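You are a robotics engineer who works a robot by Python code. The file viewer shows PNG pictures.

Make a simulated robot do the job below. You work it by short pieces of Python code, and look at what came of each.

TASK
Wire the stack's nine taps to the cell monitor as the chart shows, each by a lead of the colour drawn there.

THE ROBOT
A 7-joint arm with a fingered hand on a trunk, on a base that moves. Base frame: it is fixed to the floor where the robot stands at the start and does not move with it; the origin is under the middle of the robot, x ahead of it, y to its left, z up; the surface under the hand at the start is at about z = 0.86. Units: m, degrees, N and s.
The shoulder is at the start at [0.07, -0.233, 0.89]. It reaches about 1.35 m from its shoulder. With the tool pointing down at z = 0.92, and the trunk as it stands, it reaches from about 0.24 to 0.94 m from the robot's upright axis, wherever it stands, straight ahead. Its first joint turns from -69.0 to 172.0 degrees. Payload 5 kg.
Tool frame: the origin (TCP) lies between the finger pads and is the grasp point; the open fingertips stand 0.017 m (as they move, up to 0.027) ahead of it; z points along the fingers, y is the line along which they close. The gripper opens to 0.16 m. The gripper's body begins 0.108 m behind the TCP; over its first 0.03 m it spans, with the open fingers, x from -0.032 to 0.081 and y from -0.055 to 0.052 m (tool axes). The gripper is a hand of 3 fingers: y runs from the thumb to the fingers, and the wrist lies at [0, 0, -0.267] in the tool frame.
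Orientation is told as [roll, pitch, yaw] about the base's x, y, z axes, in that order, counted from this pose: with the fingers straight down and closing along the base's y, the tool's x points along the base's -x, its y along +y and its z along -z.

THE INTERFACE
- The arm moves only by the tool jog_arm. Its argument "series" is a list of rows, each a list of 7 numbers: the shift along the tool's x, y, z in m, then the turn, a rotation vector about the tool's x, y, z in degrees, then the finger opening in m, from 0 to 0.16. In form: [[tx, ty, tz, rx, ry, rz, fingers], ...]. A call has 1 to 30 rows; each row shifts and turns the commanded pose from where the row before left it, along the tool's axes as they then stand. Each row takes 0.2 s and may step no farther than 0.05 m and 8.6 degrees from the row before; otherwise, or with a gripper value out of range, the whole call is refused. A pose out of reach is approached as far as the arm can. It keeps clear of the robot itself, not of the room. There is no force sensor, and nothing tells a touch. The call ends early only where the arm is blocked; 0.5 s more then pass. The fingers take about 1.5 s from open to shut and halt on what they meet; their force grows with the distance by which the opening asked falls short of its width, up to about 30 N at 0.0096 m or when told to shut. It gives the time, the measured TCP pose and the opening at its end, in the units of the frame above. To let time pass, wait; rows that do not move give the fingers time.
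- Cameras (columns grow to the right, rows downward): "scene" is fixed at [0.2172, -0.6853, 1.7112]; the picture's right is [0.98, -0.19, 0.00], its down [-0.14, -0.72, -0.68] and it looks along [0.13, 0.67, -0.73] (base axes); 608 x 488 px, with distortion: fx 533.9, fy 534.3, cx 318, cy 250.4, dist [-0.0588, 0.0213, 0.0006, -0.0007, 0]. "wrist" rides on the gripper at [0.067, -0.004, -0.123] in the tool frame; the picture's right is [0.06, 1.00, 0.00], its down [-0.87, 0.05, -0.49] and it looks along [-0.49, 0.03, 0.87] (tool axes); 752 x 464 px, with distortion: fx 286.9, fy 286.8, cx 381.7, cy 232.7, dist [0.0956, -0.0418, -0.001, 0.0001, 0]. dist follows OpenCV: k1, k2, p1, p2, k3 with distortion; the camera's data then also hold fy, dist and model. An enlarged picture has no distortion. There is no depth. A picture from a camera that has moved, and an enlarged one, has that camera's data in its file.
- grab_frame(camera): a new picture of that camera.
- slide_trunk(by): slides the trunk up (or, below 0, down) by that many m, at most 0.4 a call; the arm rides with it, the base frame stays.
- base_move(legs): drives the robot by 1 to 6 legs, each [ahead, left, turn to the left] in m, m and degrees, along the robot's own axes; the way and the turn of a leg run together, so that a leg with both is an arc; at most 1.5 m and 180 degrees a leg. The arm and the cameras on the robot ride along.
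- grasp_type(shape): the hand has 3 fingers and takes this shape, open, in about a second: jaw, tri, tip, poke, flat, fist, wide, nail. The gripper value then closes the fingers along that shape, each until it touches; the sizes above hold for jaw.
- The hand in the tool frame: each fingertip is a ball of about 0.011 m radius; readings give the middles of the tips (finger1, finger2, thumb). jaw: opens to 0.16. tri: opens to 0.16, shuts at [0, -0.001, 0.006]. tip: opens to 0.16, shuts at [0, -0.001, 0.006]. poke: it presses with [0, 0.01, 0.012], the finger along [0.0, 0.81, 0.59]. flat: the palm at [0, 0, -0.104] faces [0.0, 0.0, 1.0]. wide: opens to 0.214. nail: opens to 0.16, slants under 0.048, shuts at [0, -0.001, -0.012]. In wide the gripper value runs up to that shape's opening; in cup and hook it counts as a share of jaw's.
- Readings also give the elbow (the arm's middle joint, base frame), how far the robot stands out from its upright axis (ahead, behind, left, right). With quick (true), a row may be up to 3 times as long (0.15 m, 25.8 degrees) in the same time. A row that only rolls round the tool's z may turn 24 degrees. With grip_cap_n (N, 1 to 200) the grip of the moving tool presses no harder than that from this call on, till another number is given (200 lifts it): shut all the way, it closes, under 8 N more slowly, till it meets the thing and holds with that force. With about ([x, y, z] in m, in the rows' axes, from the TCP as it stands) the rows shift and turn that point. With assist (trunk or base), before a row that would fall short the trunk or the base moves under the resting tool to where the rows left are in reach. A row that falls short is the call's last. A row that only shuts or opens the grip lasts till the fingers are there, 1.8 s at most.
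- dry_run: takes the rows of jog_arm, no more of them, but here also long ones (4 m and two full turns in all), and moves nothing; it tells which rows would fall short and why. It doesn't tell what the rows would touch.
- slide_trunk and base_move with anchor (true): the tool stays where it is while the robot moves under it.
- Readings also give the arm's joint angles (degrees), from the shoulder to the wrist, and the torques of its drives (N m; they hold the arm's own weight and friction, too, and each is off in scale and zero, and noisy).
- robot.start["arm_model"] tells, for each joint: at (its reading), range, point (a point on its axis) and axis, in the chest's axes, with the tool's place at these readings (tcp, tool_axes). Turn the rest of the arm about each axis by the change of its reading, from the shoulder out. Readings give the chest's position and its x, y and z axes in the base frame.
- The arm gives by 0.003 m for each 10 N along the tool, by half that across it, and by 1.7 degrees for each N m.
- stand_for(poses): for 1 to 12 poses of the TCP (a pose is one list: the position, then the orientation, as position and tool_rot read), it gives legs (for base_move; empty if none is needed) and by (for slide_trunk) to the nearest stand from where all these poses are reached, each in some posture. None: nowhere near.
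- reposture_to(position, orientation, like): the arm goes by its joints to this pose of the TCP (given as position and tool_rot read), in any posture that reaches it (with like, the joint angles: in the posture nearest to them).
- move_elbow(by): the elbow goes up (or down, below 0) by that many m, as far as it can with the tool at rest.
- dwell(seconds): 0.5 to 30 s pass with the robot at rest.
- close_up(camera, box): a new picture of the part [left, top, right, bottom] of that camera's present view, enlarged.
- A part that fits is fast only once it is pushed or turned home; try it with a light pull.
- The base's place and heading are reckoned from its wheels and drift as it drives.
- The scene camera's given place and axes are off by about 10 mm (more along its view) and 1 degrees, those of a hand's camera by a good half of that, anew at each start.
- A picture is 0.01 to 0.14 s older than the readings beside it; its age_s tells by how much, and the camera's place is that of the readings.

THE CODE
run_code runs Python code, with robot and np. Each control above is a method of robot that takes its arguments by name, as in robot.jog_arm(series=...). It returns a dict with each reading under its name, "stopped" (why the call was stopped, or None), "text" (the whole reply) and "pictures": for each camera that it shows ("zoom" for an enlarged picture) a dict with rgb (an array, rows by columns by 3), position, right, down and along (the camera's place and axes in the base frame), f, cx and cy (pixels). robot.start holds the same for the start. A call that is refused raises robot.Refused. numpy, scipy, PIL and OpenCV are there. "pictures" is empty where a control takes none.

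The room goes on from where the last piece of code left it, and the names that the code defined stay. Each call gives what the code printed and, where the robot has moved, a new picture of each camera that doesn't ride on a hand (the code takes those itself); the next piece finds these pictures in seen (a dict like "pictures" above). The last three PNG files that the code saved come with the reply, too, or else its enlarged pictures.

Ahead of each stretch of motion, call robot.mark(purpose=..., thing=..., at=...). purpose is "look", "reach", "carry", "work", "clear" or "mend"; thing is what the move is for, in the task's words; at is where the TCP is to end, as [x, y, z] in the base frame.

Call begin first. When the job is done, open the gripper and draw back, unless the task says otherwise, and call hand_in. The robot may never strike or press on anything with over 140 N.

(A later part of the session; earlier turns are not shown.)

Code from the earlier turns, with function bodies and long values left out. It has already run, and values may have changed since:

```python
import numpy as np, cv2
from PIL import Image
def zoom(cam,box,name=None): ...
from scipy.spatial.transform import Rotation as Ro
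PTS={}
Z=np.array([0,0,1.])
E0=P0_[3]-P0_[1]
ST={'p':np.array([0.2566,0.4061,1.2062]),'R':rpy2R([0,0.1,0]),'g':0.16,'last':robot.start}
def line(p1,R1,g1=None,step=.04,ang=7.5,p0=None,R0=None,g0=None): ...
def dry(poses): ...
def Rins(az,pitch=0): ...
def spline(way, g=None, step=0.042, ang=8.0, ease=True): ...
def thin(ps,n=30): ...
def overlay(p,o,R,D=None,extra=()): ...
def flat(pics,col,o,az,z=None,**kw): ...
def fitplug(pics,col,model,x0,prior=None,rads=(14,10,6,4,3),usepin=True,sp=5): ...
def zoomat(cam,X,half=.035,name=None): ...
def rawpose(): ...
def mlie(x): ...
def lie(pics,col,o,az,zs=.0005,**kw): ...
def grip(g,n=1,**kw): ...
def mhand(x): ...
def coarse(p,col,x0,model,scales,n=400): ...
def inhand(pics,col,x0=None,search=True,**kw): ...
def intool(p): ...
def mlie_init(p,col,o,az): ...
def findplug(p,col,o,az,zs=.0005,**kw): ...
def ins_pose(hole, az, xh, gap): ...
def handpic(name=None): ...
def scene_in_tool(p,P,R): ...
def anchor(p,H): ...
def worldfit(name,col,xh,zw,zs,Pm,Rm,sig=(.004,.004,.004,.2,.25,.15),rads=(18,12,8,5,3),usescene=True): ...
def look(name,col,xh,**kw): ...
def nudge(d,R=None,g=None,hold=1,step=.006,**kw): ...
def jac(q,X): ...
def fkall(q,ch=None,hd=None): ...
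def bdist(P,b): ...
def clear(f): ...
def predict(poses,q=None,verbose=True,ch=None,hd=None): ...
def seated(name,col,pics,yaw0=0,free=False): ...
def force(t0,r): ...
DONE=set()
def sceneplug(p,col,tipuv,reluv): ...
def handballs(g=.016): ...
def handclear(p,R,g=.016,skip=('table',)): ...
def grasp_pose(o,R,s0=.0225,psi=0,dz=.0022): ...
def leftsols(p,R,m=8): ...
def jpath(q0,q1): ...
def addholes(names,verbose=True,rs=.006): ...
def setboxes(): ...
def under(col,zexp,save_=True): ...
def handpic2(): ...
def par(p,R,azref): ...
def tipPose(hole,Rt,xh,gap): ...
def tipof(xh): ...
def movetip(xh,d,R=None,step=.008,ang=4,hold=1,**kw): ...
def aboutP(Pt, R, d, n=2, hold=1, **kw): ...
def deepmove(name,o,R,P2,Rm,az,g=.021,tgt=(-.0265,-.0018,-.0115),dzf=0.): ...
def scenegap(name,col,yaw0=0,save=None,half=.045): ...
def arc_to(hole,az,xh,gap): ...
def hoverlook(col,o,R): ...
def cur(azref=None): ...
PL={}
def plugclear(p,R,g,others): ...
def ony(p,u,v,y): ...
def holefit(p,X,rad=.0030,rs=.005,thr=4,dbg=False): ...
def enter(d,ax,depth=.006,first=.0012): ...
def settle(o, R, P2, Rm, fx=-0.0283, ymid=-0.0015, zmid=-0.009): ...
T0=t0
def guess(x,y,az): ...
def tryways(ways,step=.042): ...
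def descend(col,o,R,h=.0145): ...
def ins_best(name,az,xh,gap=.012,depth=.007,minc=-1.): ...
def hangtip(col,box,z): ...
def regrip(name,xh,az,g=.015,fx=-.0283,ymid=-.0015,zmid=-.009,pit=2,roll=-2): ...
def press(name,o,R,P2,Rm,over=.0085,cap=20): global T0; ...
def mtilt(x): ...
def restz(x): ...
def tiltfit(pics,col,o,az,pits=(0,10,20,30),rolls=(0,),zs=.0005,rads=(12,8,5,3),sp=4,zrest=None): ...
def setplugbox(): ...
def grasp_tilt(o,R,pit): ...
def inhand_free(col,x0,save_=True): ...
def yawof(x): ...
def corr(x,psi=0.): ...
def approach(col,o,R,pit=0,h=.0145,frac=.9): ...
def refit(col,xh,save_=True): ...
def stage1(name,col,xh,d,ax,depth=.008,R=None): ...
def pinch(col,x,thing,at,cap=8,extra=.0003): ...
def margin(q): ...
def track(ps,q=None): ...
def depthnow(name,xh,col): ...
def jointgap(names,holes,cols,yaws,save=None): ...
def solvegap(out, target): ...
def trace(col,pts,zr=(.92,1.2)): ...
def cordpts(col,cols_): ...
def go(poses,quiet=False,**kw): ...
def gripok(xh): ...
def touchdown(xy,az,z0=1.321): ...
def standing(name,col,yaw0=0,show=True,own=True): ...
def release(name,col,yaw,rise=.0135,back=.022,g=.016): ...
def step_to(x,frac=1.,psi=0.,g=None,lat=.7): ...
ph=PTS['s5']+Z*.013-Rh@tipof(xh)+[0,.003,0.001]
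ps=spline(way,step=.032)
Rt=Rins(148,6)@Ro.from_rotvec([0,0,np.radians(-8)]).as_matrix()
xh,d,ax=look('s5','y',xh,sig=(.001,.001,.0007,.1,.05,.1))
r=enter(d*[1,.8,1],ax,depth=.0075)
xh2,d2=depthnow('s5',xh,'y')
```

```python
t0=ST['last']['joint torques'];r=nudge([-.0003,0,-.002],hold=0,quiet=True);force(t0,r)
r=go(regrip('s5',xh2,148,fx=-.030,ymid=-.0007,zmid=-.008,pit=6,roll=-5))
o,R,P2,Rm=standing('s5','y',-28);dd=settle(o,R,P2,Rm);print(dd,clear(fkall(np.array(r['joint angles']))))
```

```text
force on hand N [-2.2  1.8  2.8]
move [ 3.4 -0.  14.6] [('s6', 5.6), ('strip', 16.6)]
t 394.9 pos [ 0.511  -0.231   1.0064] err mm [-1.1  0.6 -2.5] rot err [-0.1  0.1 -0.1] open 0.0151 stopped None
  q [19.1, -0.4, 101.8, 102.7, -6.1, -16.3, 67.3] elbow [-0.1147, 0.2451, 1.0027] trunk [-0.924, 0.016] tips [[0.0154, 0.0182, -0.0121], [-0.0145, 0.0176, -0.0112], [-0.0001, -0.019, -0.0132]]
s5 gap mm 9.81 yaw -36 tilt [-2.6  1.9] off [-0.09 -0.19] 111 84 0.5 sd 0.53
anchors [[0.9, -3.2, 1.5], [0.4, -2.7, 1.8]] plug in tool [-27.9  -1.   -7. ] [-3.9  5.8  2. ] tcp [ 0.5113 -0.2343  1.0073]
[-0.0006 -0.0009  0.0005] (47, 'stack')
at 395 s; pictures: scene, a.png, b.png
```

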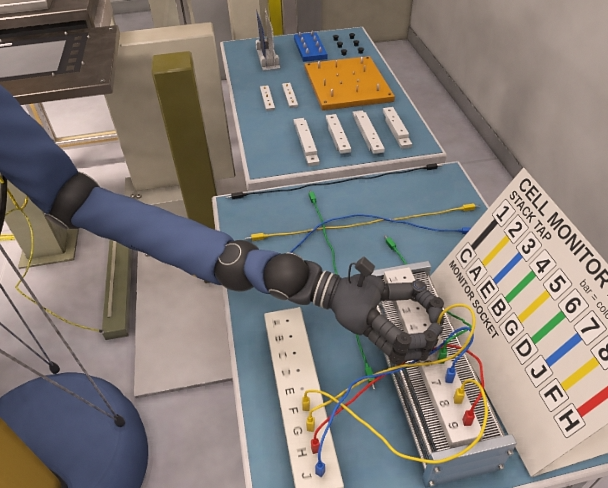

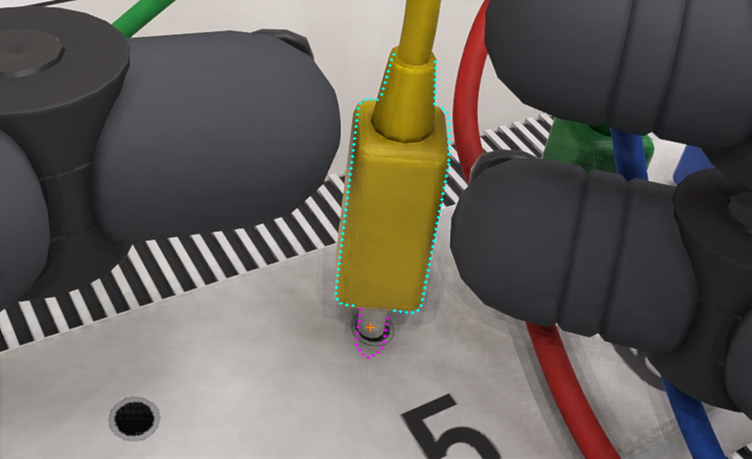

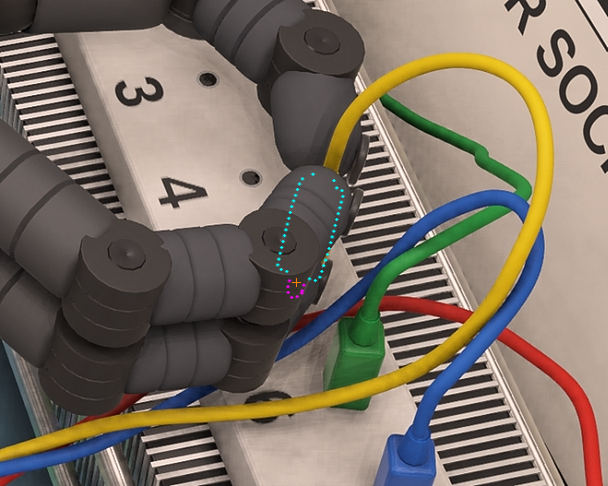

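```python
F,tr=press('s5',o,R,P2,Rm,over=.0115)
```

```text
t 398.7 pos [ 0.5088 -0.235   0.9984] err mm [-1.8 -1.3 10.2] rot err [-0.3 -0.2 -0. ] open 0.0022 stopped None
  q [18.6, -0.3, 102.1, 101.1, -6.4, -14.7, 67.7] elbow [-0.1147, 0.24, 1.0001] trunk [-0.924, 0.016] tips [[0.0155, 0.0068, -0.012], [-0.0149, 0.0126, -0.0117], [0.0005, -0.0151, -0.0137]]
  force on hand N [-1.2  3.3 22.5]
gap 9.8 travel [-0.2 -2.1 -9.6]
at 399 s; pictures: scene, c.png
```

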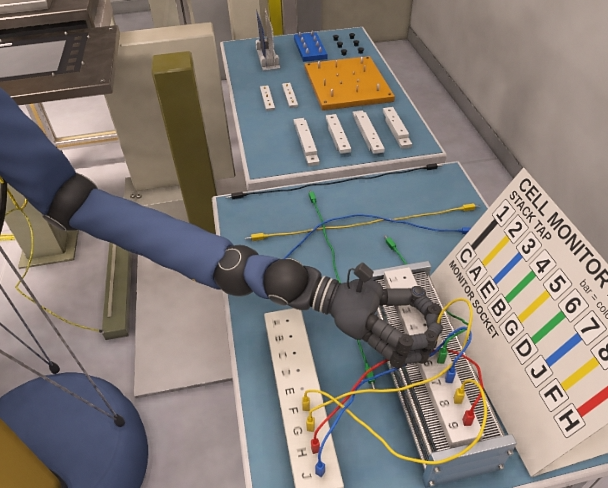

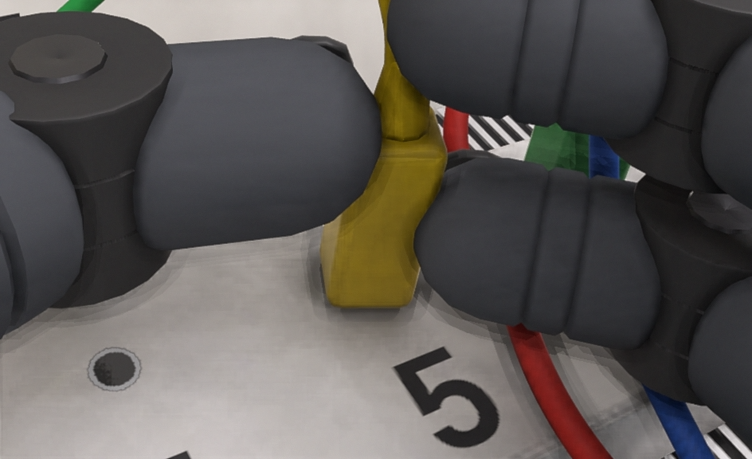

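```python
o,R,P2,Rm=standing('s5','y',-22,own=False)
if o[2]-PTS['s5'][2]>.0005:
    Pa,_=rawpose();r=nudge([0,0,-.003],quiet=True);force(T0,r);print((rawpose()[0]-Pa)*1000);rise=.016
else: rise=.0135
o,R,P2,Rm=release('s5','y',-22,rise=rise)
z=zoom('scene',[240,190,400,318],'c.png')
```

```text
s5 gap mm 0.36 yaw -23 tilt [0.3 1.2] off [0.06 0.01] 72 69 0.35 sd 0.18
anchors [[0.2, -2.2, 0.8]] plug in tool [-27.3  -3.3  -7.4] [8.8 4.8 4.2] tcp [ 0.5101 -0.2367  0.9975]
  force on hand N [-0.3 -1.4 -5. ]
s5 gap mm 0.49 yaw -24 tilt [-0.5  0.9] off [-0.09  0.02] 116 110 0.33 sd 0.14
anchors [[0.1, -1.9, 0.8]] plug in tool [-36.2  -4.5  18.1] [8.1 5.8 3.7] tcp [ 0.4891 -0.2241  1.0091]
at 402 s; pictures: scene, a.png, b.png, c.png
```

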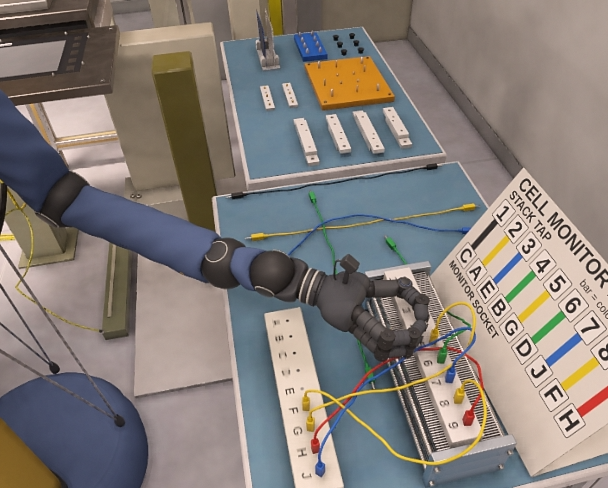

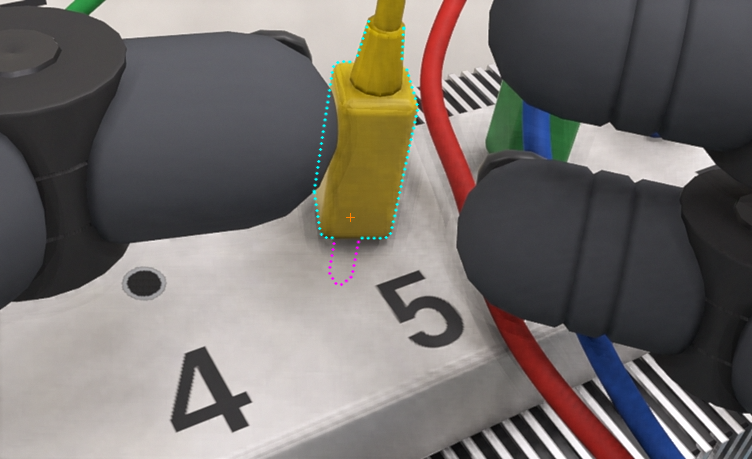

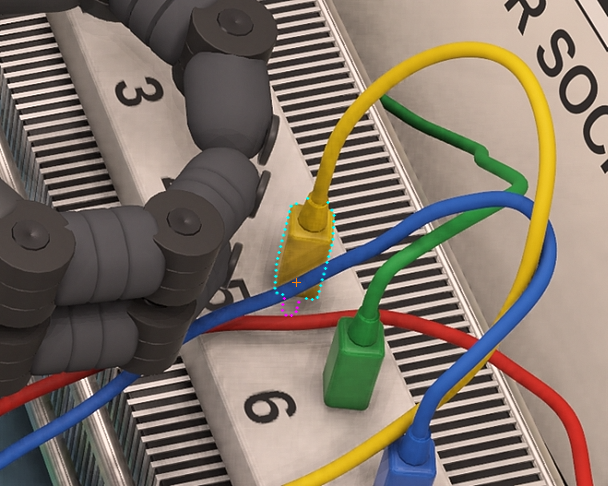

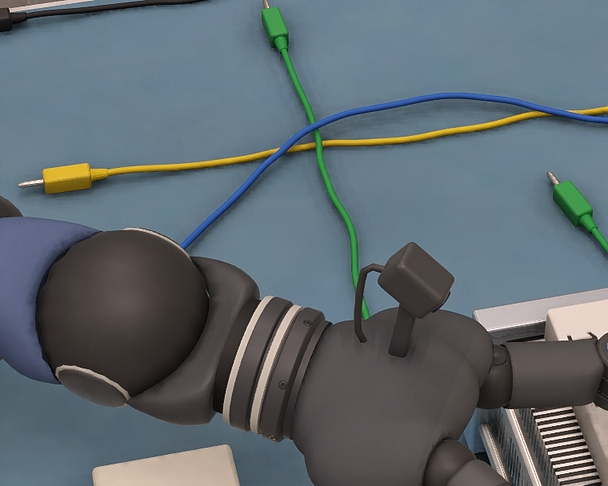

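```python
DONE.add('s5');setplugbox()
o,R=PL['B1w'];pg,Rg,azg=grasp_tilt(o,R,-2);print(pg,azg)
c=cur(-30)
way=[c,[.455,-.18,1.04,-33,80,-4,.018],[.39,-.06,1.11,-46,46,-42,.019],[.305,.075,1.03,-50,8,-86,.019],[pg[0],pg[1],.925,-50,0,-50-azg,.019]]
ps=spline(way);t=dry(thin(ps));print(len(ps),t.split('\n')[0]);Q=track(ps);print(np.round(Q[-1]),round(min(margin(q) for q in Q)),min(clear(fkall(q)) for q in Q))
if t.startswith('every') and Q[-1][5]>-60:
    robot.mark(purpose="reach",thing="blue lead for socket E and tap 3",at=[float(v) for v in pg])
    r=go(ps);o,R=hoverlook('b',o,R)
```

```text
[0.2928 0.091  0.861 ] 46.34626914646446
18 every row is in reach
[  76.   13.  115.  116.   76.  -22. -114.] 8 (93, 'stack')
t 406.0 pos [0.2903 0.0919 0.9253] err mm [-2.5  0.9  0.3] rot err [ 0.  0. -0.] open 0.0177 stopped None
  q [80.8, 15.9, 118.6, 116.7, 70.2, -19.7, -115.5] elbow [0.184, 0.4779, 1.4315] trunk [-0.924, 0.016] tips [[0.0148, 0.0197, -0.0122], [-0.0145, 0.0209, -0.0101], [0.0004, -0.0211, -0.013]]
b front [0.2796 0.0812 0.8667] az 44.9 pitch 0.1 127 115 0.37
at 406 s; pictures: scene, a.png
```

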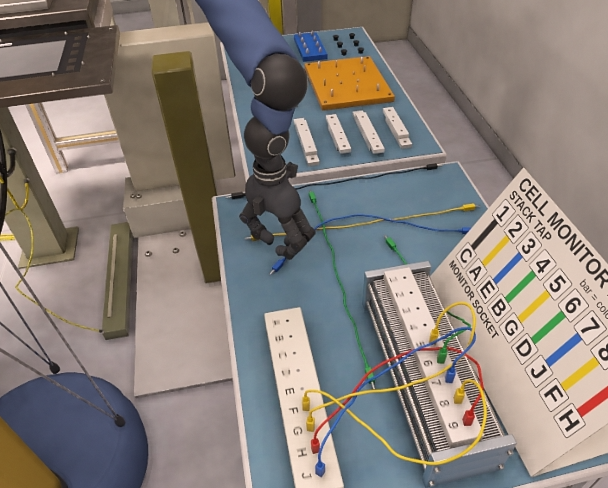

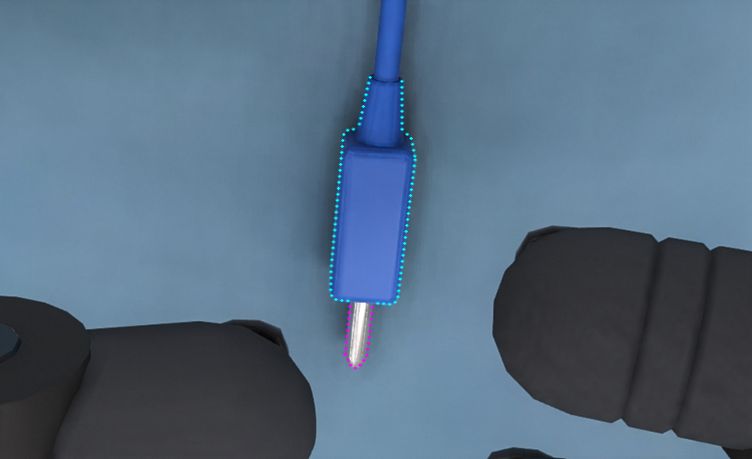

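```python
def centred(x):
    d,yaw=corr(x);return abs(d[0])<.003 and abs(d[1])<.003 and -.002<d[2]<.0035 and abs(yaw)<4
x=approach('b',o,R,-2)
if centred(x): xh=pinch('b',x,"blue lead to socket E",PTS['mE']+[0,0,.04])
```

```text
b in hand [-18.7  -1.1   8.7] [ 0.4  1.7 -0.1] 140 124 0.49
corr [-1.7 -0.1 13.7] -0.1
b in hand [-17.3  -1.3  -4.1] [-0.2  1.7 -0.1] 149 133 0.39
corr [-0.3 -0.4  0.9] -0.1 None
t 410.3 pos [0.2921 0.0931 0.8861] err mm [-0.2  2.  -1.2] rot err [-0.  -0.3 -0.2] open 0.0068 stopped None
  q [78.2, 15.2, 121.1, 113.0, 67.3, -19.8, -109.2] elbow [0.1747, 0.4786, 1.4064] trunk [-0.924, 0.016] tips [[0.0158, 0.014, -0.0121], [-0.0151, 0.0125, -0.012], [-0.0001, -0.0161, -0.0137]]
b in hand [-17.1  -2.6  -5.6] [6.1 1.6 5.8] tip [-32.6  -4.1  -5.2] 108 99 0.32
at 410 s; pictures: scene, a.png
```

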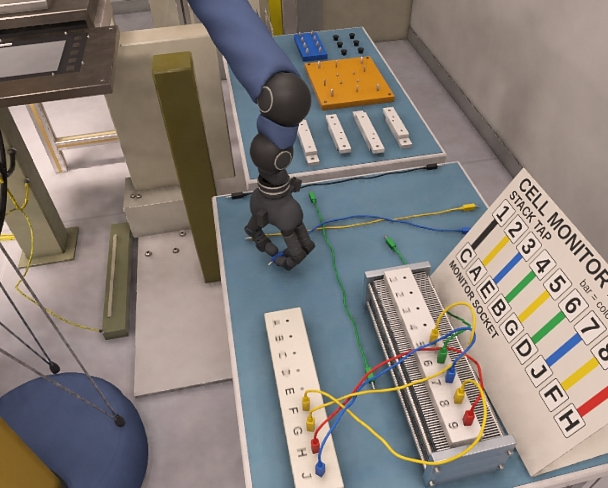

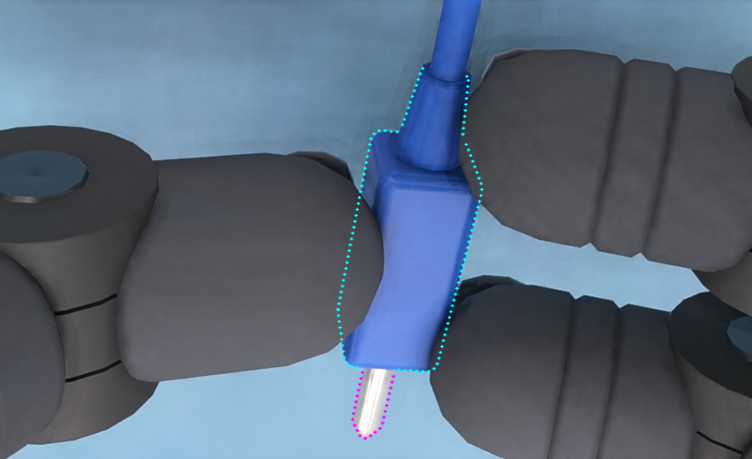

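```python
def vert(az=-50):
    R=ST['R'];xa=np.degrees(np.arctan2(R[1,0],R[0,0]));return [*[float(v) for v in ST['p']],az,0,float((az-xa+180)%360-180),0.]
c=vert();print(c)
wayA=[c,[.34,.11,1.06,-50,0,-90,0.],[.47,.115,1.28,-50,0,-82,0.],[.525,.11,1.385,-50,0,-80,0.],[.46,.11,1.405,-50,0,-80,0.],[.29,.105,1.385,-50,0,-80,0.]]
psA=spline(wayA,step=.035);t=dry(thin(psA));print(len(psA),t.split('\n')[0]);q=predict(psA)
if t.startswith('every'):
    r=go(psA+[psA[-1]]);xh=refit('b',xh)
    for i in range(5): print(hangtip('b',[255,170,370,260],.945))
```

```text
[0.2922795905441062, 0.09110490023375335, 0.8873354285153537, -50, 0, -94.85055877853256, 0.0]
24 every row is in reach
pred q [ 120.    6.   80.  129.   75.   27. -109.] E [0.09 0.48 1.82] P5 [0.248 0.097 1.736] end (562, 'chart') worst (162, 'table')
t 416.0 pos [0.284  0.1057 1.3841] err mm [-6.   0.7 -0.9] rot err [ 0.  -0.1 -0.1] open 0.0068 stopped None
  q [124.7, 4.6, 82.4, 130.2, 68.9, 28.0, -110.1] elbow [0.0601, 0.4696, 1.8565] trunk [-0.924, 0.016] tips [[0.0156, 0.0126, -0.0126], [-0.0151, 0.0125, -0.012], [-0.0001, -0.0161, -0.0137]]
b in hand [-17.   -2.6  -5.6] [6.1 1.3 5.6] tip [-32.6  -4.1  -5.3] 111 96 0.3
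[0.3645 0.123  0.945 ]
[0.3619 0.1223 0.945 ]
[0.3595 0.1221 0.945 ]
[0.3575 0.1215 0.945 ]
[0.3559 0.1209 0.945 ]
at 420 s; pictures: scene, a.png
```

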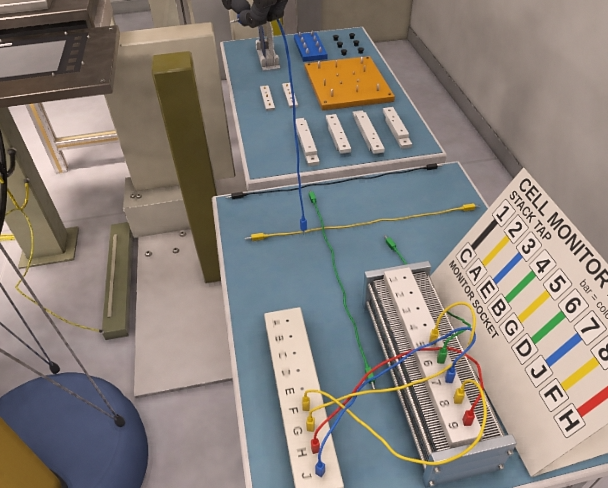

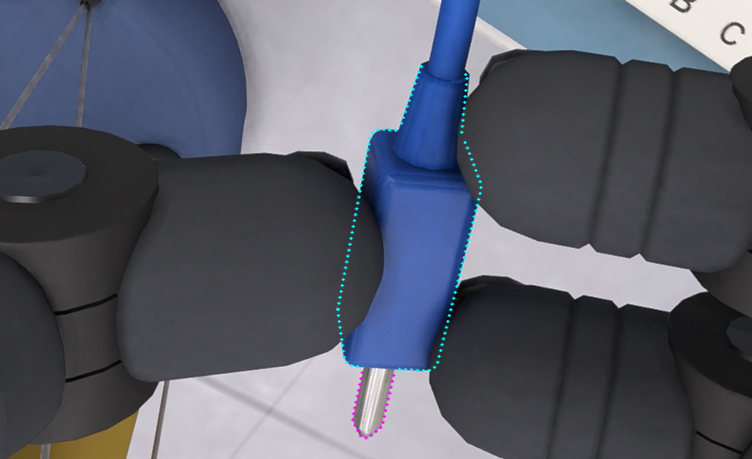

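```python
def hoverpose(name,xh,az=150,gap=.011,depth=.006):
    _,Rh=ins_best(name,az,xh,depth=depth);ph=PTS[name]+Z*gap-Rh@tipof(xh)+[0,.003,.0005];return ph,Rh,par(ph,Rh,az-180)
def check(ps):
    t=dry(thin(ps));Q=track(ps);print(len(ps),t.split('\n')[0][:200],np.round(Q[-1]),'margin',round(min(margin(q) for q in Q)),min(clear(fkall(q)) for q in Q))
    return t.startswith('every') and Q[-1][5]>-60
ph,Rh,e=hoverpose('mE',xh)
P,w0=touchdown([.28,.125],30)
w0=[*w0[:3],-50,0,-80,0.]
wayB=[w0,[.305,.02,1.245,-54,20,-80,0.],[.325,-.09,1.15,-52,50,-66,0.],[.315,-.185,1.045,-38,76,-30,0.],e[:6]+[0.]]
psB=P+spline(wayB,step=.03)
if check(psB):
    robot.mark(purpose="carry",thing="blue lead to socket E",at=[float(v) for v in ph])
    r=go(psB);xh,d,ax=look('mE','b',xh,sig=(.001,.001,.001,.1,.05,.1))
```

```text
tilt 0.1 pitch 1.0 roll -5.5 [('monitor', -0.5), ('mF', 7.7), ('mG', 36.0)]
24 every row is in reach [ 23. -13. 128. 110. -35.  -4.  73.] margin 6 (53, 'table')
t 426.4 pos [ 0.2856 -0.2311  0.9526] err mm [-0.6  0.   2.6] rot err [-0.1 -0.1  0.3] open 0.0028 stopped None
  q [26.6, -10.7, 132.2, 110.6, -39.1, -4.8, 71.4] elbow [-0.1868, 0.3408, 1.0244] trunk [-0.924, 0.016] tips [[0.0142, 0.0081, -0.0131], [-0.0149, 0.0132, -0.0114], [0.0002, -0.0139, -0.013]]
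hand [-17.8  -2.1  -0.3] [11.7  0.5  6.2] (wrist only [-15.   -2.3  -3.7] [7.3 1.6 5.8] ) 92 77 0.38 anchor [-0.4 -2.4  1.3] sd [0.2 0.1 0.2]
tip-hole mm [ 3.8 -1.  11.7] front-hole [ 3.9 -1.2 27.3] lean deg [ 0.5 -1. ] tcp [ 0.2858 -0.2322  0.9509]
at 426 s; pictures: scene, a.png, b.png
```

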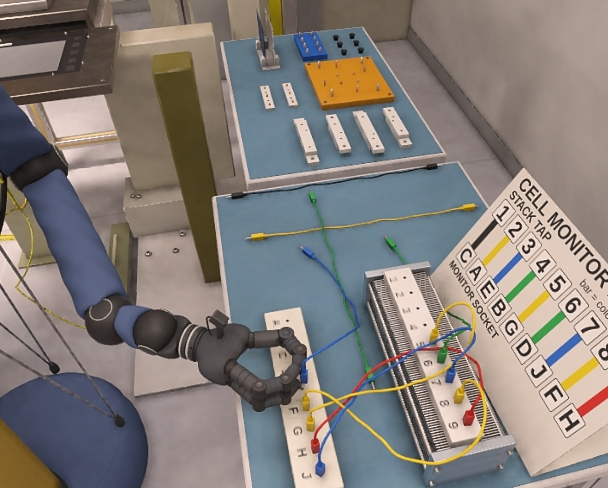

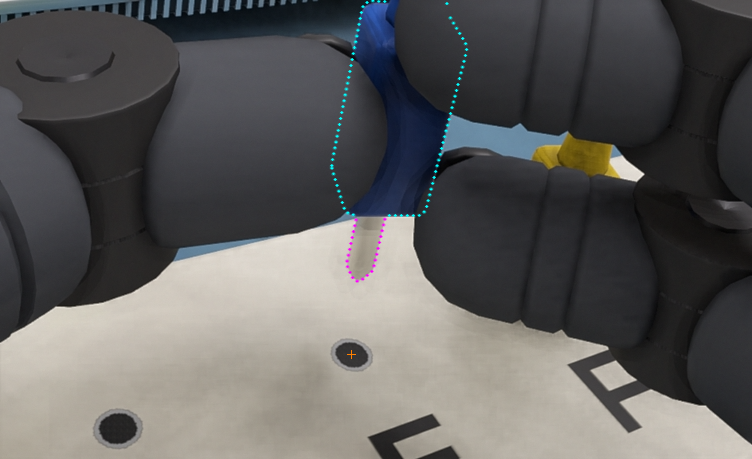

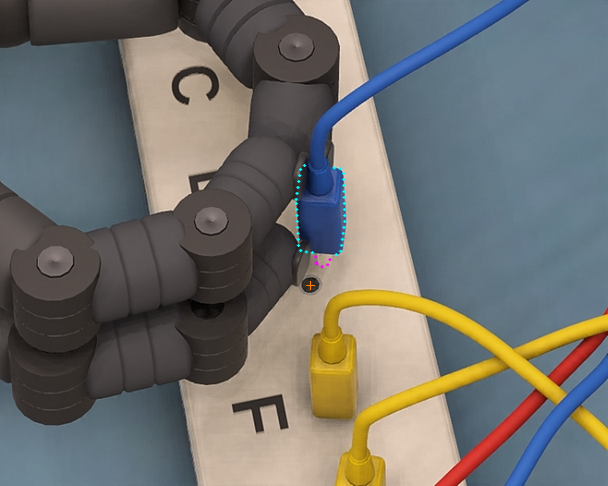

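```python
xh,d,ax=look('mE','b',np.array([-.018,-.002,.001,.2,0,.1]),sig=(.004,.003,.004,.2,.1,.1))
```

```text
hand [-18.   -2.1   0. ] [12.6  1.   6.1] (wrist only [-18.4  -2.    0.5] [12.7  0.7  6.2] ) 96 91 0.25 anchor [-0.4 -2.4  1.3] sd [0.2 0.  0.2]
tip-hole mm [ 4.2 -1.3 11.4] front-hole [ 4.2 -1.5 27. ] lean deg [ 0.1 -0.7] tcp [ 0.2858 -0.2322  0.9509]
at 426 s; pictures: a.png, b.png
```

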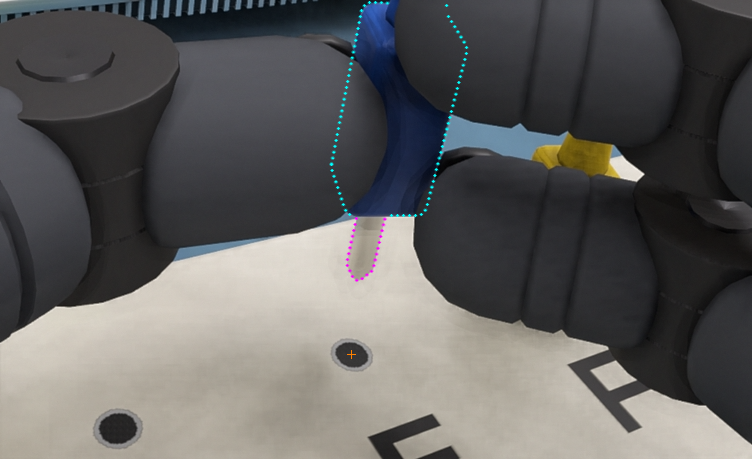

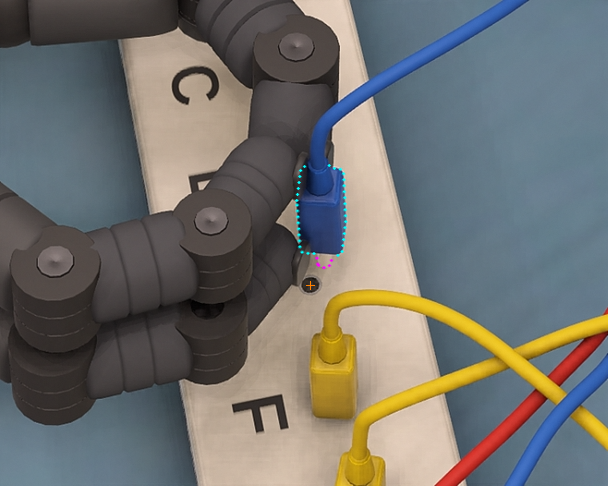

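```python
xh2,d,ax,d2=stage1('mE','b',xh,d,ax,depth=.0085)
```

```text
hand [-18.7  -2.    0.8] [12.5  0.8  6.2] (wrist only [-18.1  -2.1   0.2] [11.3  0.7  6.2] ) 91 86 0.26 anchor [-0.8 -2.1  0.8] sd [0.1 0.1 0.1]
tip-hole mm [ 0.6 -1.   1.4] front-hole [ 0.7 -1.3 17. ] lean deg [ 0.3 -0.9] tcp [ 0.2817 -0.2316  0.9416]
t 428.0 pos [ 0.2798 -0.2287  0.9305] err mm [-1.6  0.  -0.9] rot err [-0.1 -0.3  0.2] open 0.0019 stopped None
  q [25.9, -11.2, 132.3, 108.2, -39.0, -2.5, 70.7] elbow [-0.1948, 0.3368, 1.0211] trunk [-0.924, 0.016] tips [[0.0152, 0.0081, -0.0142], [-0.0149, 0.0132, -0.0114], [0.0, -0.0142, -0.0123]]
  force on hand N [-1.5  0.8  5.7]
hand [-18.1  -2.7   1. ] [10.8  0.7  8.2] tip-hole [ 1.3  1.9 -8.8] lean [-0.7 -2.8] anchor [ 1.  -0.9  1.8] 33 31
at 428 s; pictures: scene, b.png, a.png
```

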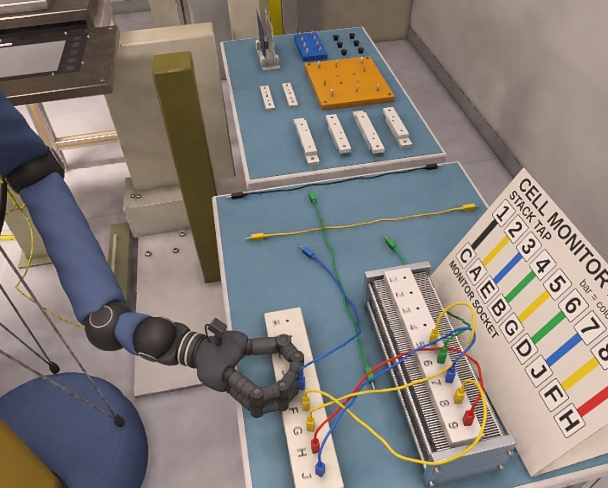

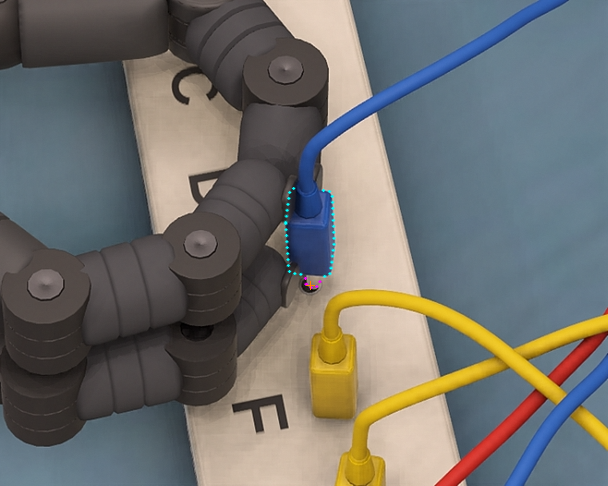

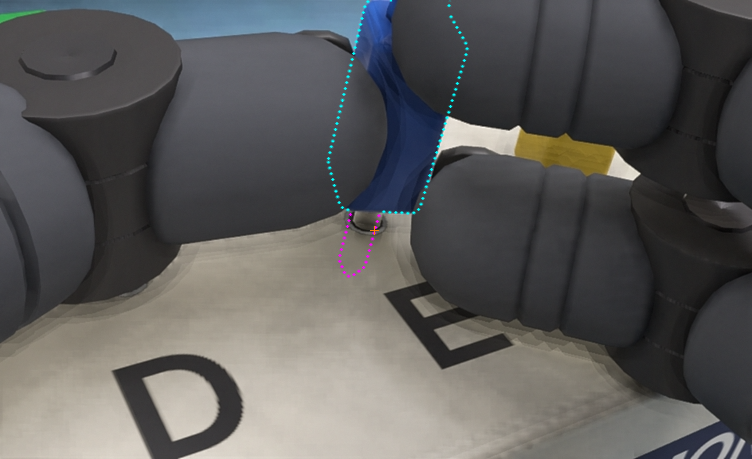

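```python
xh2=np.r_[np.array([-18.2,-2,.6])*1e-3,np.radians([12,.8,6.2])]
r=go(regrip('mE',xh2,150,fx=-.029,ymid=-.0007,zmid=-.008,pit=4,roll=-2))
o,R,P2,Rm=standing('mE','b',-18,show=False);dd=settle(o,R,P2,Rm);print(dd)
```

```text
move [ 7.7 -5.  10.2] [('mF', 5.2), ('monitor', 9.4)]
t 430.0 pos [ 0.2879 -0.2331  0.9402] err mm [-1.2  0.6 -1.4] rot err [-0.1 -0.3 -0.5] open 0.0159 stopped None
  q [27.4, -9.8, 132.8, 110.5, -38.8, -8.1, 74.3] elbow [-0.1765, 0.3428, 1.0261] trunk [-0.924, 0.016] tips [[0.0148, 0.0185, -0.0113], [-0.0157, 0.018, -0.0116], [0.0004, -0.0197, -0.0131]]
mE gap mm 6.25 yaw -20 tilt [ 0.8 -0.7] off [-0.2  -0.18] 109 98 0.37 sd 0.2
anchors [[0.1, -1.9, 0.6], [0.6, -1.3, 1.2]] plug in tool [-28.7  -0.8  -5.8] [10.4  4.   2.6] tcp [ 0.288  -0.2344  0.9403]
[ 0.0006 -0.0025 -0.0004]
at 430 s; pictures: scene, a.png
```

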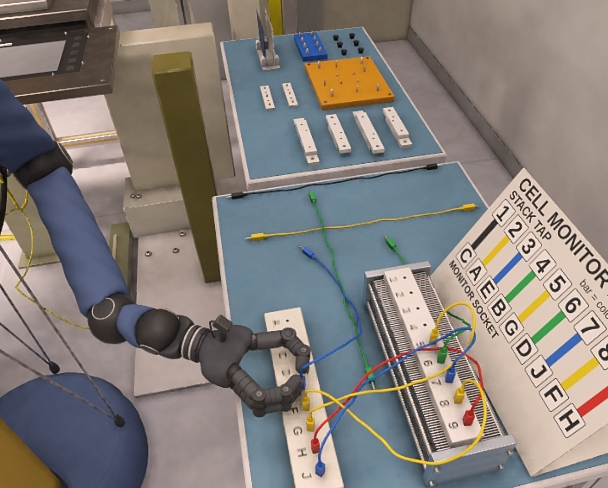

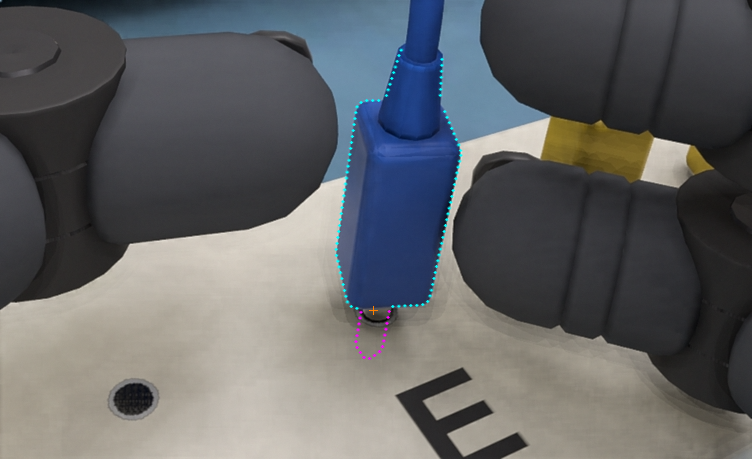

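```python
def finish(name,col,yaw,o,R,P2,Rm,over=.011):
    F,tr=press(name,o,R,P2,Rm,over=over)
    o,R,P2,Rm=standing(name,col,yaw,own=False,show=False);rise=over+.0015
    if o[2]-PTS[name][2]>.0006 or F<19:
        Pa,_=rawpose();r=nudge([0,0,-.003],quiet=True);F=force(T0,r)[2];print('extra',(rawpose()[0]-Pa)*1000);rise+=.0025
        o,R,P2,Rm=standing(name,col,yaw,own=False,show=False)
    if o[2]-PTS[name][2]>.0009: print('NOT HOME?');return False
    o,R,P2,Rm=release(name,col,yaw,rise=rise)
    if o[2]-PTS[name][2]<.0007: DONE.add(name);setplugbox();return True
    return False
print(finish('mE','b',-18,o,R,P2,Rm))
z=zoom('scene',[270,220,500,404],'c.png')
```

```text
t 433.4 pos [ 0.2896 -0.2347  0.9307] err mm [-0.6  0.9  6.8] rot err [-0.3 -0.5 -0.6] open 0.0042 stopped None
  q [26.7, -9.6, 132.5, 108.8, -38.5, -7.1, 73.6] elbow [-0.1748, 0.3367, 1.0242] trunk [-0.924, 0.016] tips [[0.0145, 0.0095, -0.0121], [-0.0153, 0.0128, -0.0119], [0.0004, -0.0151, -0.0133]]
  force on hand N [-0.4  0.9 20.8]
gap 6.3 travel [-0.3  0.1 -8.1]
mE gap mm 0.66 yaw -21 tilt [-0.6 -0.9] off [0.09 0.05] 54 52 0.3 sd 0.32
anchors [[0.9, -2.4, 1.4]] plug in tool [-24.7  -2.7  -9.4] [9.8 4.7 1.6] tcp [ 0.2902 -0.2374  0.9306]
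  force on hand N [-1.2  3.5 25.3]
extra [ 0.6912 -1.1435 -3.1951]
mE gap mm 0.46 yaw -21 tilt [-0.6 -1.5] off [ 0.06 -0.01] 58 51 0.24 sd 0.28
anchors [] plug in tool [-21.3  -3.  -10. ] [9.2 5.3 1.9] tcp [ 0.2903 -0.238   0.9269]
  force on hand N [ 1.2 -2.3 -9.6]
mE gap mm 3.23 yaw -22 tilt [ 1.1 -0.1] off [ 0.03 -0.06] 120 112 0.3 sd 0.16
anchors [[0.3, -2.1, 1.0]] plug in tool [-31.5  -2.6  14.3] [8.5 3.4 2.7] tcp [ 0.2703 -0.2256  0.9414]
False
at 436 s; pictures: scene, a.png, b.png, c.png
```

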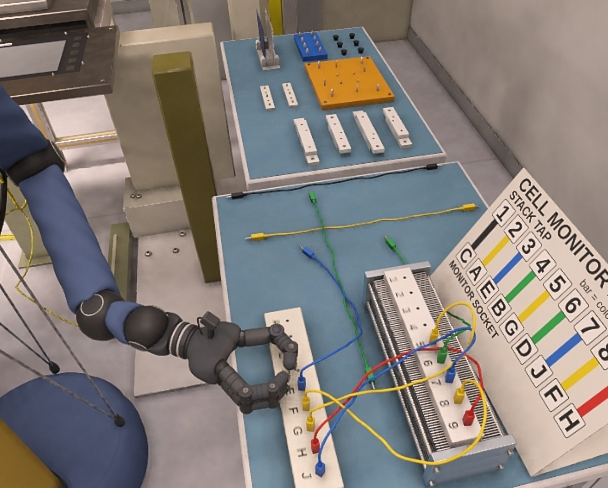

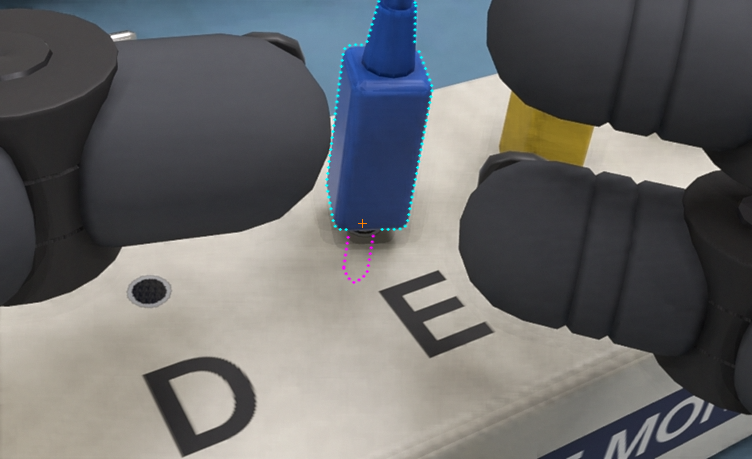

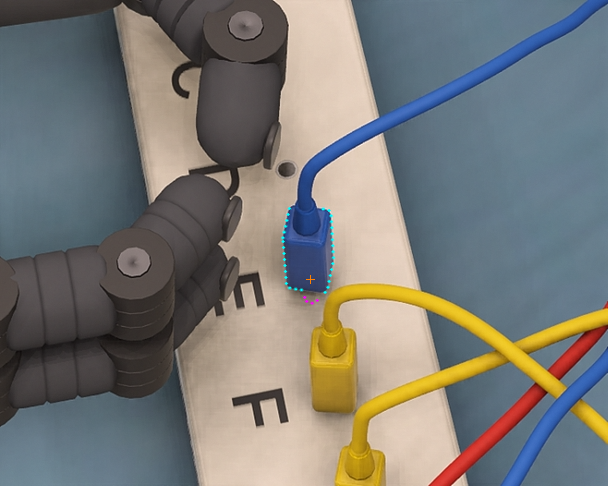

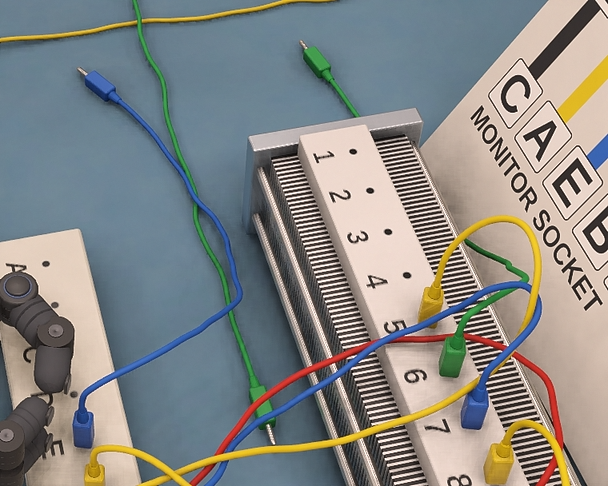

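```python
def press(name,o,R,P2,Rm,over=.0085,cap=22):
    global T0,E0
    dd=settle(o,R,P2,Rm,fx=-.029);gap=o[2]-PTS[name][2];lat=(o+R[:,0]*.021-PTS[name])*[1,1,0]
    p0=ST['p']+dd;Rr=ST['R']
    go([(p0,Rr,.0125)],quiet=True)
    r=grip(0.,grip_cap_n=cap,quiet=True);r=grip(0.,quiet=True);T0=r['joint torques'];Pa,_=rawpose();E0=Pa[2]-ST['p'][2]
    tot=gap+over;n=int(np.ceil(tot/.0045));hs=list(np.arange(1,n+1)/n*tot)+[tot]
    r=go([(p0-lat*min(1,(i+1)/2)+[0,0,-h],Rr,0.) for i,h in enumerate(hs)]);F=force(T0,r);Pb,_=rawpose()
    print('gap',round(gap*1000,1),'travel',np.round((Pb-Pa)*1000,1),'yield',round((Pb[2]-ST['p'][2]-E0)*1000,1));handpic('c.png')
    return F[2],(Pa-Pb)[2]-gap
def release(name,col,yaw,rise=None,back=.022,g=.016):
    rise=rawpose()[0][2]-ST['p'][2]-E0+.0015;print('rise',round(rise*1000,1))
    r=nudge([0,0,rise],hold=0,quiet=True);force(T0,r)
    p0=ST['p'].copy();Rr=ST['R'];bk=-Rr[:,2]*[1,1,0];pe=p0+bk*back+[0,0,.008]
    robot.mark(purpose="clear",thing="plug in "+("tap " if name[0]=='s' else "socket ")+name[1],at=[float(v) for v in pe])
    r=go([(p0+[0,0,-.001],Rr,.008),(p0+[0,0,.000],Rr,g),(p0+bk*.008+[0,0,.003],Rr,g),(pe,Rr,g)],quiet=True)
    return standing(name,col,yaw,own=False)
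robot.mark(purpose="mend",thing="blue plug home in socket E",at=[.289,-.234,.936])
o,R,P2,Rm=standing('mE','b',-22,own=False,show=False)
dd=settle(o,R,P2,Rm,fx=-.029,zmid=-.0075);ps=line(ST['p']+dd,ST['R'],.015,step=.009);r=go(ps+[ps[-1]],quiet=True)
o,R,P2,Rm=standing('mE','b',-22,own=False,show=False);print(settle(o,R,P2,Rm,fx=-.029))
F,tr=press('mE',o,R,P2,Rm,over=.0105)
o,R,P2,Rm=standing('mE','b',-22,own=False,show=False)
```

```text
mE gap mm 3.22 yaw -22 tilt [ 1.1 -0.1] off [ 0.02 -0.08] 122 110 0.37 sd 0.16
anchors [[0.3, -2.1, 1.0]] plug in tool [-31.5  -2.6  14.3] [8.6 3.4 2.7] tcp [ 0.2703 -0.2256  0.9414]
mE gap mm 3.36 yaw -20 tilt [ 1.  -0.2] off [ 0.   -0.06] 91 78 0.31 sd 0.2
anchors [[0.3, -2.6, 0.8]] plug in tool [-28.8  -3.3  -7.4] [9.8 3.6 2.6] tcp [ 0.2884 -0.2372  0.9374]
[0.0007 0.0004 0.0002]
t 441.0 pos [ 0.289  -0.233   0.9336] err mm [-0.5  1.1  7.2] rot err [-0.3 -0.5 -0.4] open 0.0019 stopped None
  q [26.8, -9.8, 132.4, 109.2, -38.4, -7.2, 73.8] elbow [-0.1771, 0.3379, 1.0225] trunk [-0.924, 0.016] tips [[0.0155, 0.0061, -0.0109], [-0.0154, 0.0137, -0.0116], [0.0001, -0.0154, -0.0137]]
  force on hand N [-3.9  2.4 27. ]
gap 3.4 travel [ 2.2  0.7 -3.8] yield 10.1
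mE gap mm 0.83 yaw -40 tilt [0.3 0. ] off [0.02 0.01] 29 23 0.48 sd 0.46
anchors [] plug in tool [-27.9  -0.7  -8.9] [-9.5  3.1  2.4] tcp [ 0.2908 -0.2356  0.9339]
at 441 s; pictures: scene, c.png, a.png
```

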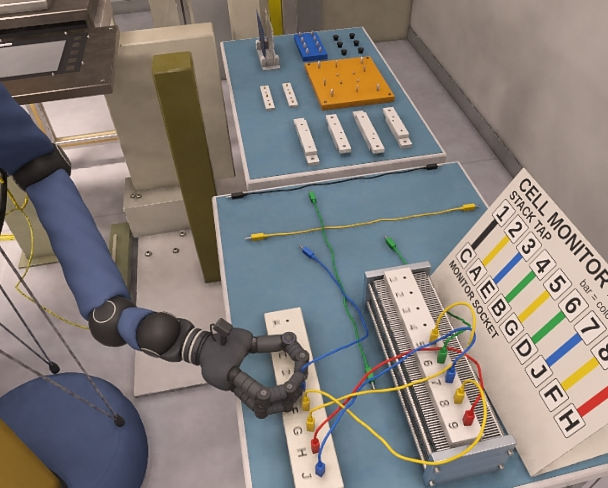

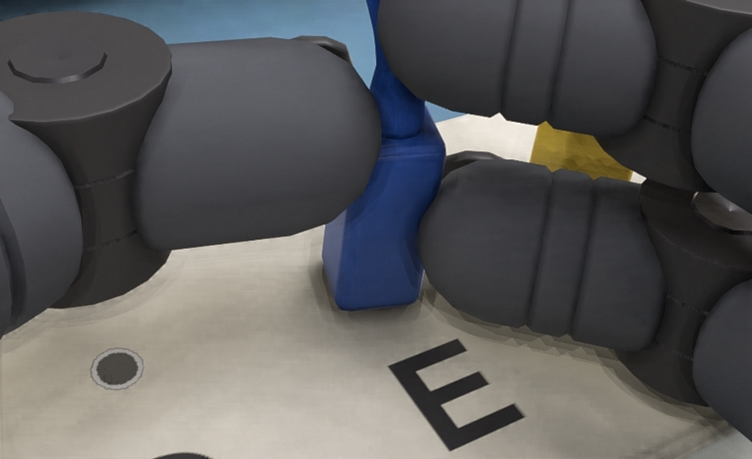

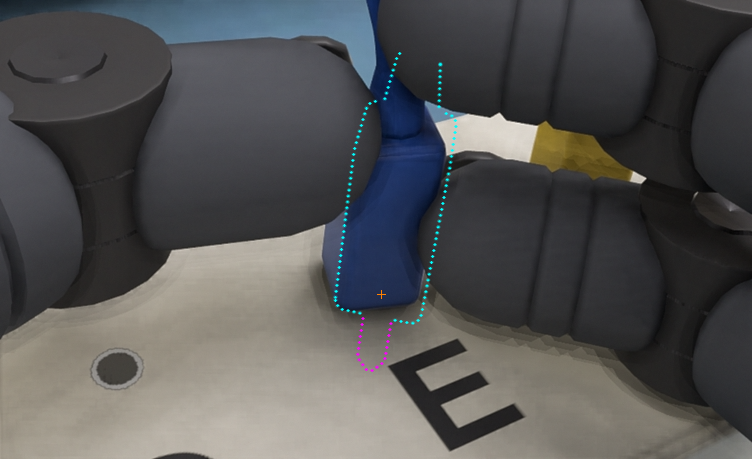

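```python
import inspect
o,R,P2,Rm=release('mE','b',-22)
```

```text
rise 11.6
  force on hand N [-0.2 -2.5 -1.2]
mE gap mm 0.23 yaw -17 tilt [0.7 0.6] off [-0.21 -0.27] 114 98 0.38 sd 0.16
anchors [[0.6, -2.3, 1.4]] plug in tool [-37.6  -2.2  18.2] [13.4  3.3  1.9] tcp [ 0.2674 -0.2237  0.9448]
at 444 s; pictures: scene, a.png, b.png
```

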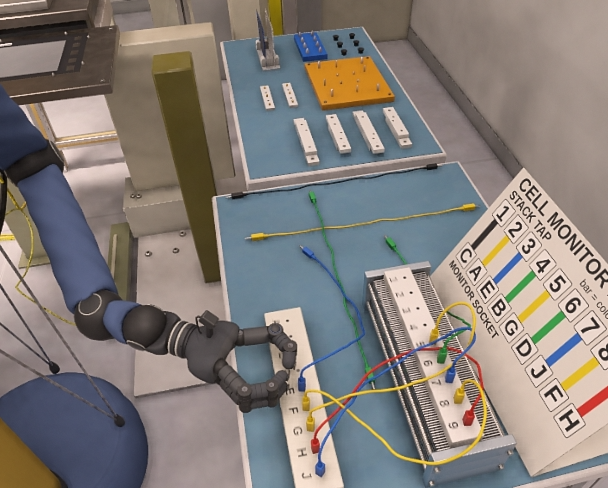

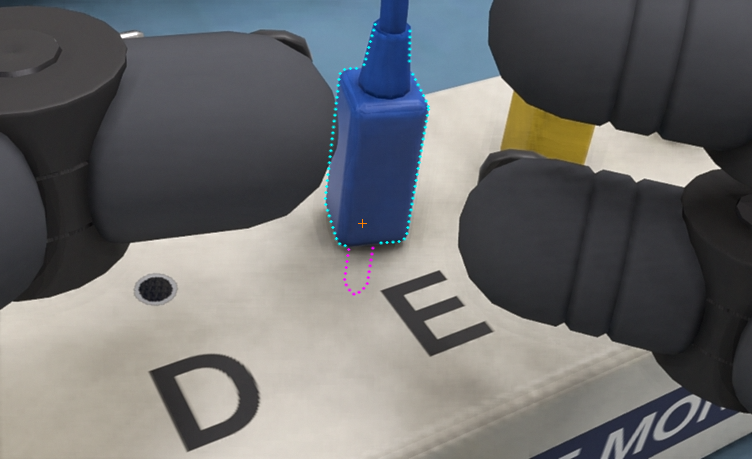

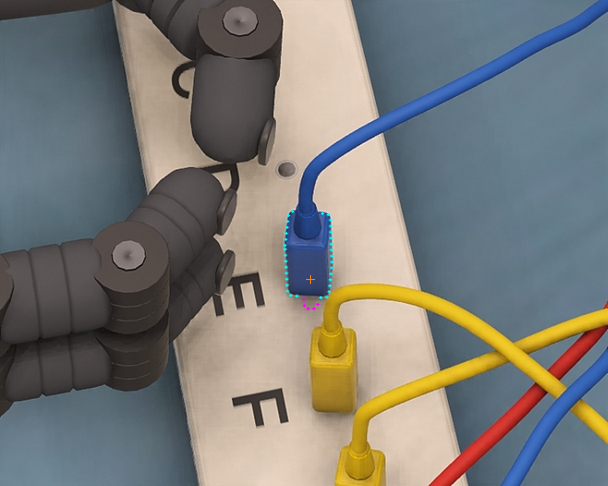

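```python
DONE.add('mE');setplugbox()
z1=zoom('scene',[330,200,530,360],'a.png')
z2=zoom('scene',[270,290,510,483],'b.png')
z3=zoom('scene',[220,140,480,349],'c.png')
print(cur(-30),ST['last']['joint angles'])
```

```text
[0.2705175329433456, -0.22313140254295283, 0.9459873605213532, -30.0, 86.0, -2.0, 0.016] [27.5, -12.0, 133.5, 112.6, -39.6, -7.9, 75.7]
at 444 s; pictures: a.png, b.png, c.png
```

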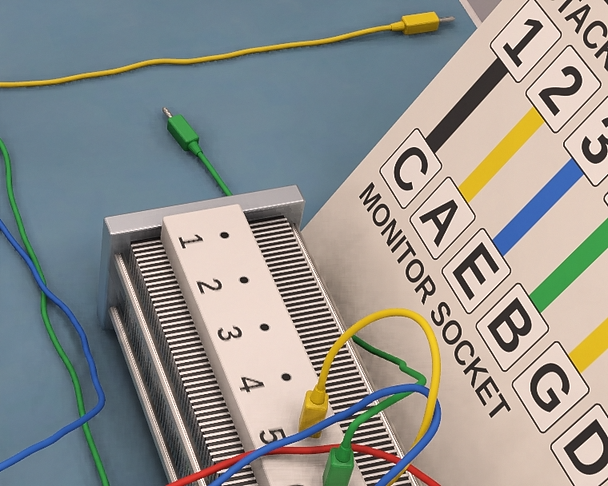

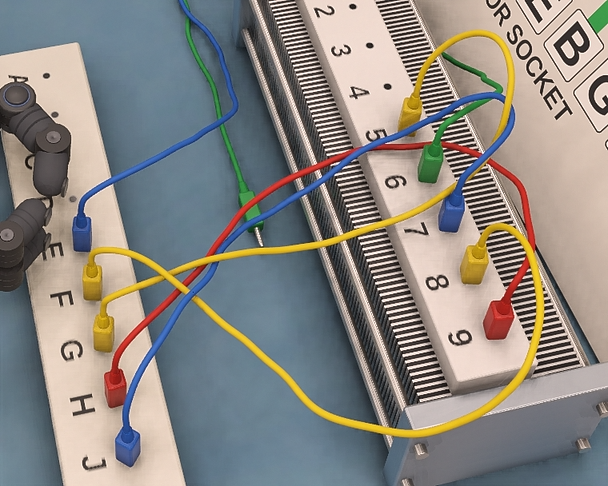

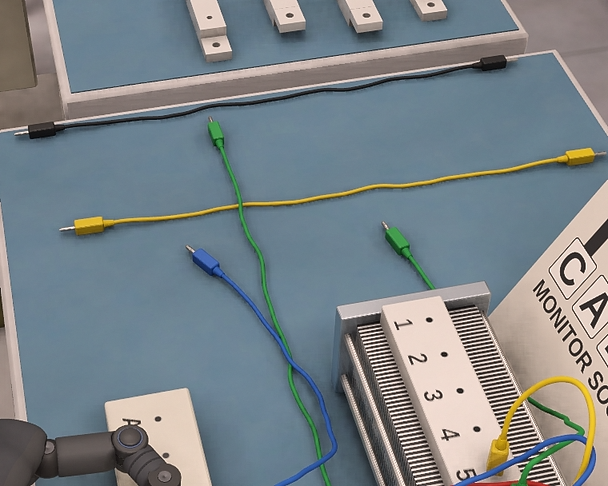

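```python
o,R=PL['G1b']
z=zoomat('scene',o+R[:,0]*.01,.04);o,R=findplug(z,'g',o,-78);Image.fromarray(overlay(z,o,R)).save('a.png');PL['G1b']=(o,R)
pg,Rg,azg=grasp_tilt(o,R,-2);print(pg,azg)
w=[cur(-30),[.262,-.205,.995,-34,84,-2,.019],[.30,-.08,1.07,-50,62,0,.019],[.45,.05,1.03,-70,20,0,.019],[pg[0],pg[1],.925,azg,-2,0,.019]]
ps=spline(w);print(check(ps))
print(min(handclear(p,R_,.019)[0][1] for p,R_,g in ps))
print(ST['last']['text'][:900])
```

```text
g front [0.5408 0.1129 0.8666] az -78.1 pitch 0.9 49 49 0.25
[0.5433 0.0963 0.8611] -78.14040010752804
16 every row is in reach [ 98.  39. 130.  83.  47.  11.  16.] margin 10 (96, 'monitor')
True
31.8
time: 443.9
position: [0.2693, -0.2222, 0.9437]
tool_rot: [27.1, 85.5, 177.3]
opening: 0.0163
shape: nail
fingertips: [[0.0149, 0.0183, -0.0123], [-0.0153, 0.0186, -0.0108], [0.0006, -0.0196, -0.0129]]
joint angles: [27.5, -12.0, 133.5, 112.6, -39.6, -7.9, 75.7]
joint torques: [9.64, 5.88, -4.69, 16.96, -1.0, 1.65, -0.08]
elbow: [-0.194, 0.3515, 1.0317]
joints allow a turn about the tool's z of: [100.0, 0.0]
trunk travel left (down, up): [-0.924, 0.016]
robot x, y, heading: [-0.4642, 0.1535, 62.2]
stands out: [0.4, 0.28, 0.28, 0.824]
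chest position: [-0.4586, 0.1501, 1.5342]
chest axes: [[0.465, 0.8853, -0.0016], [-0.8853, 0.465, 0.0031], [0.0035, -0.0001, 1.0]]
at 444 s; pictures: scene, a.png
```

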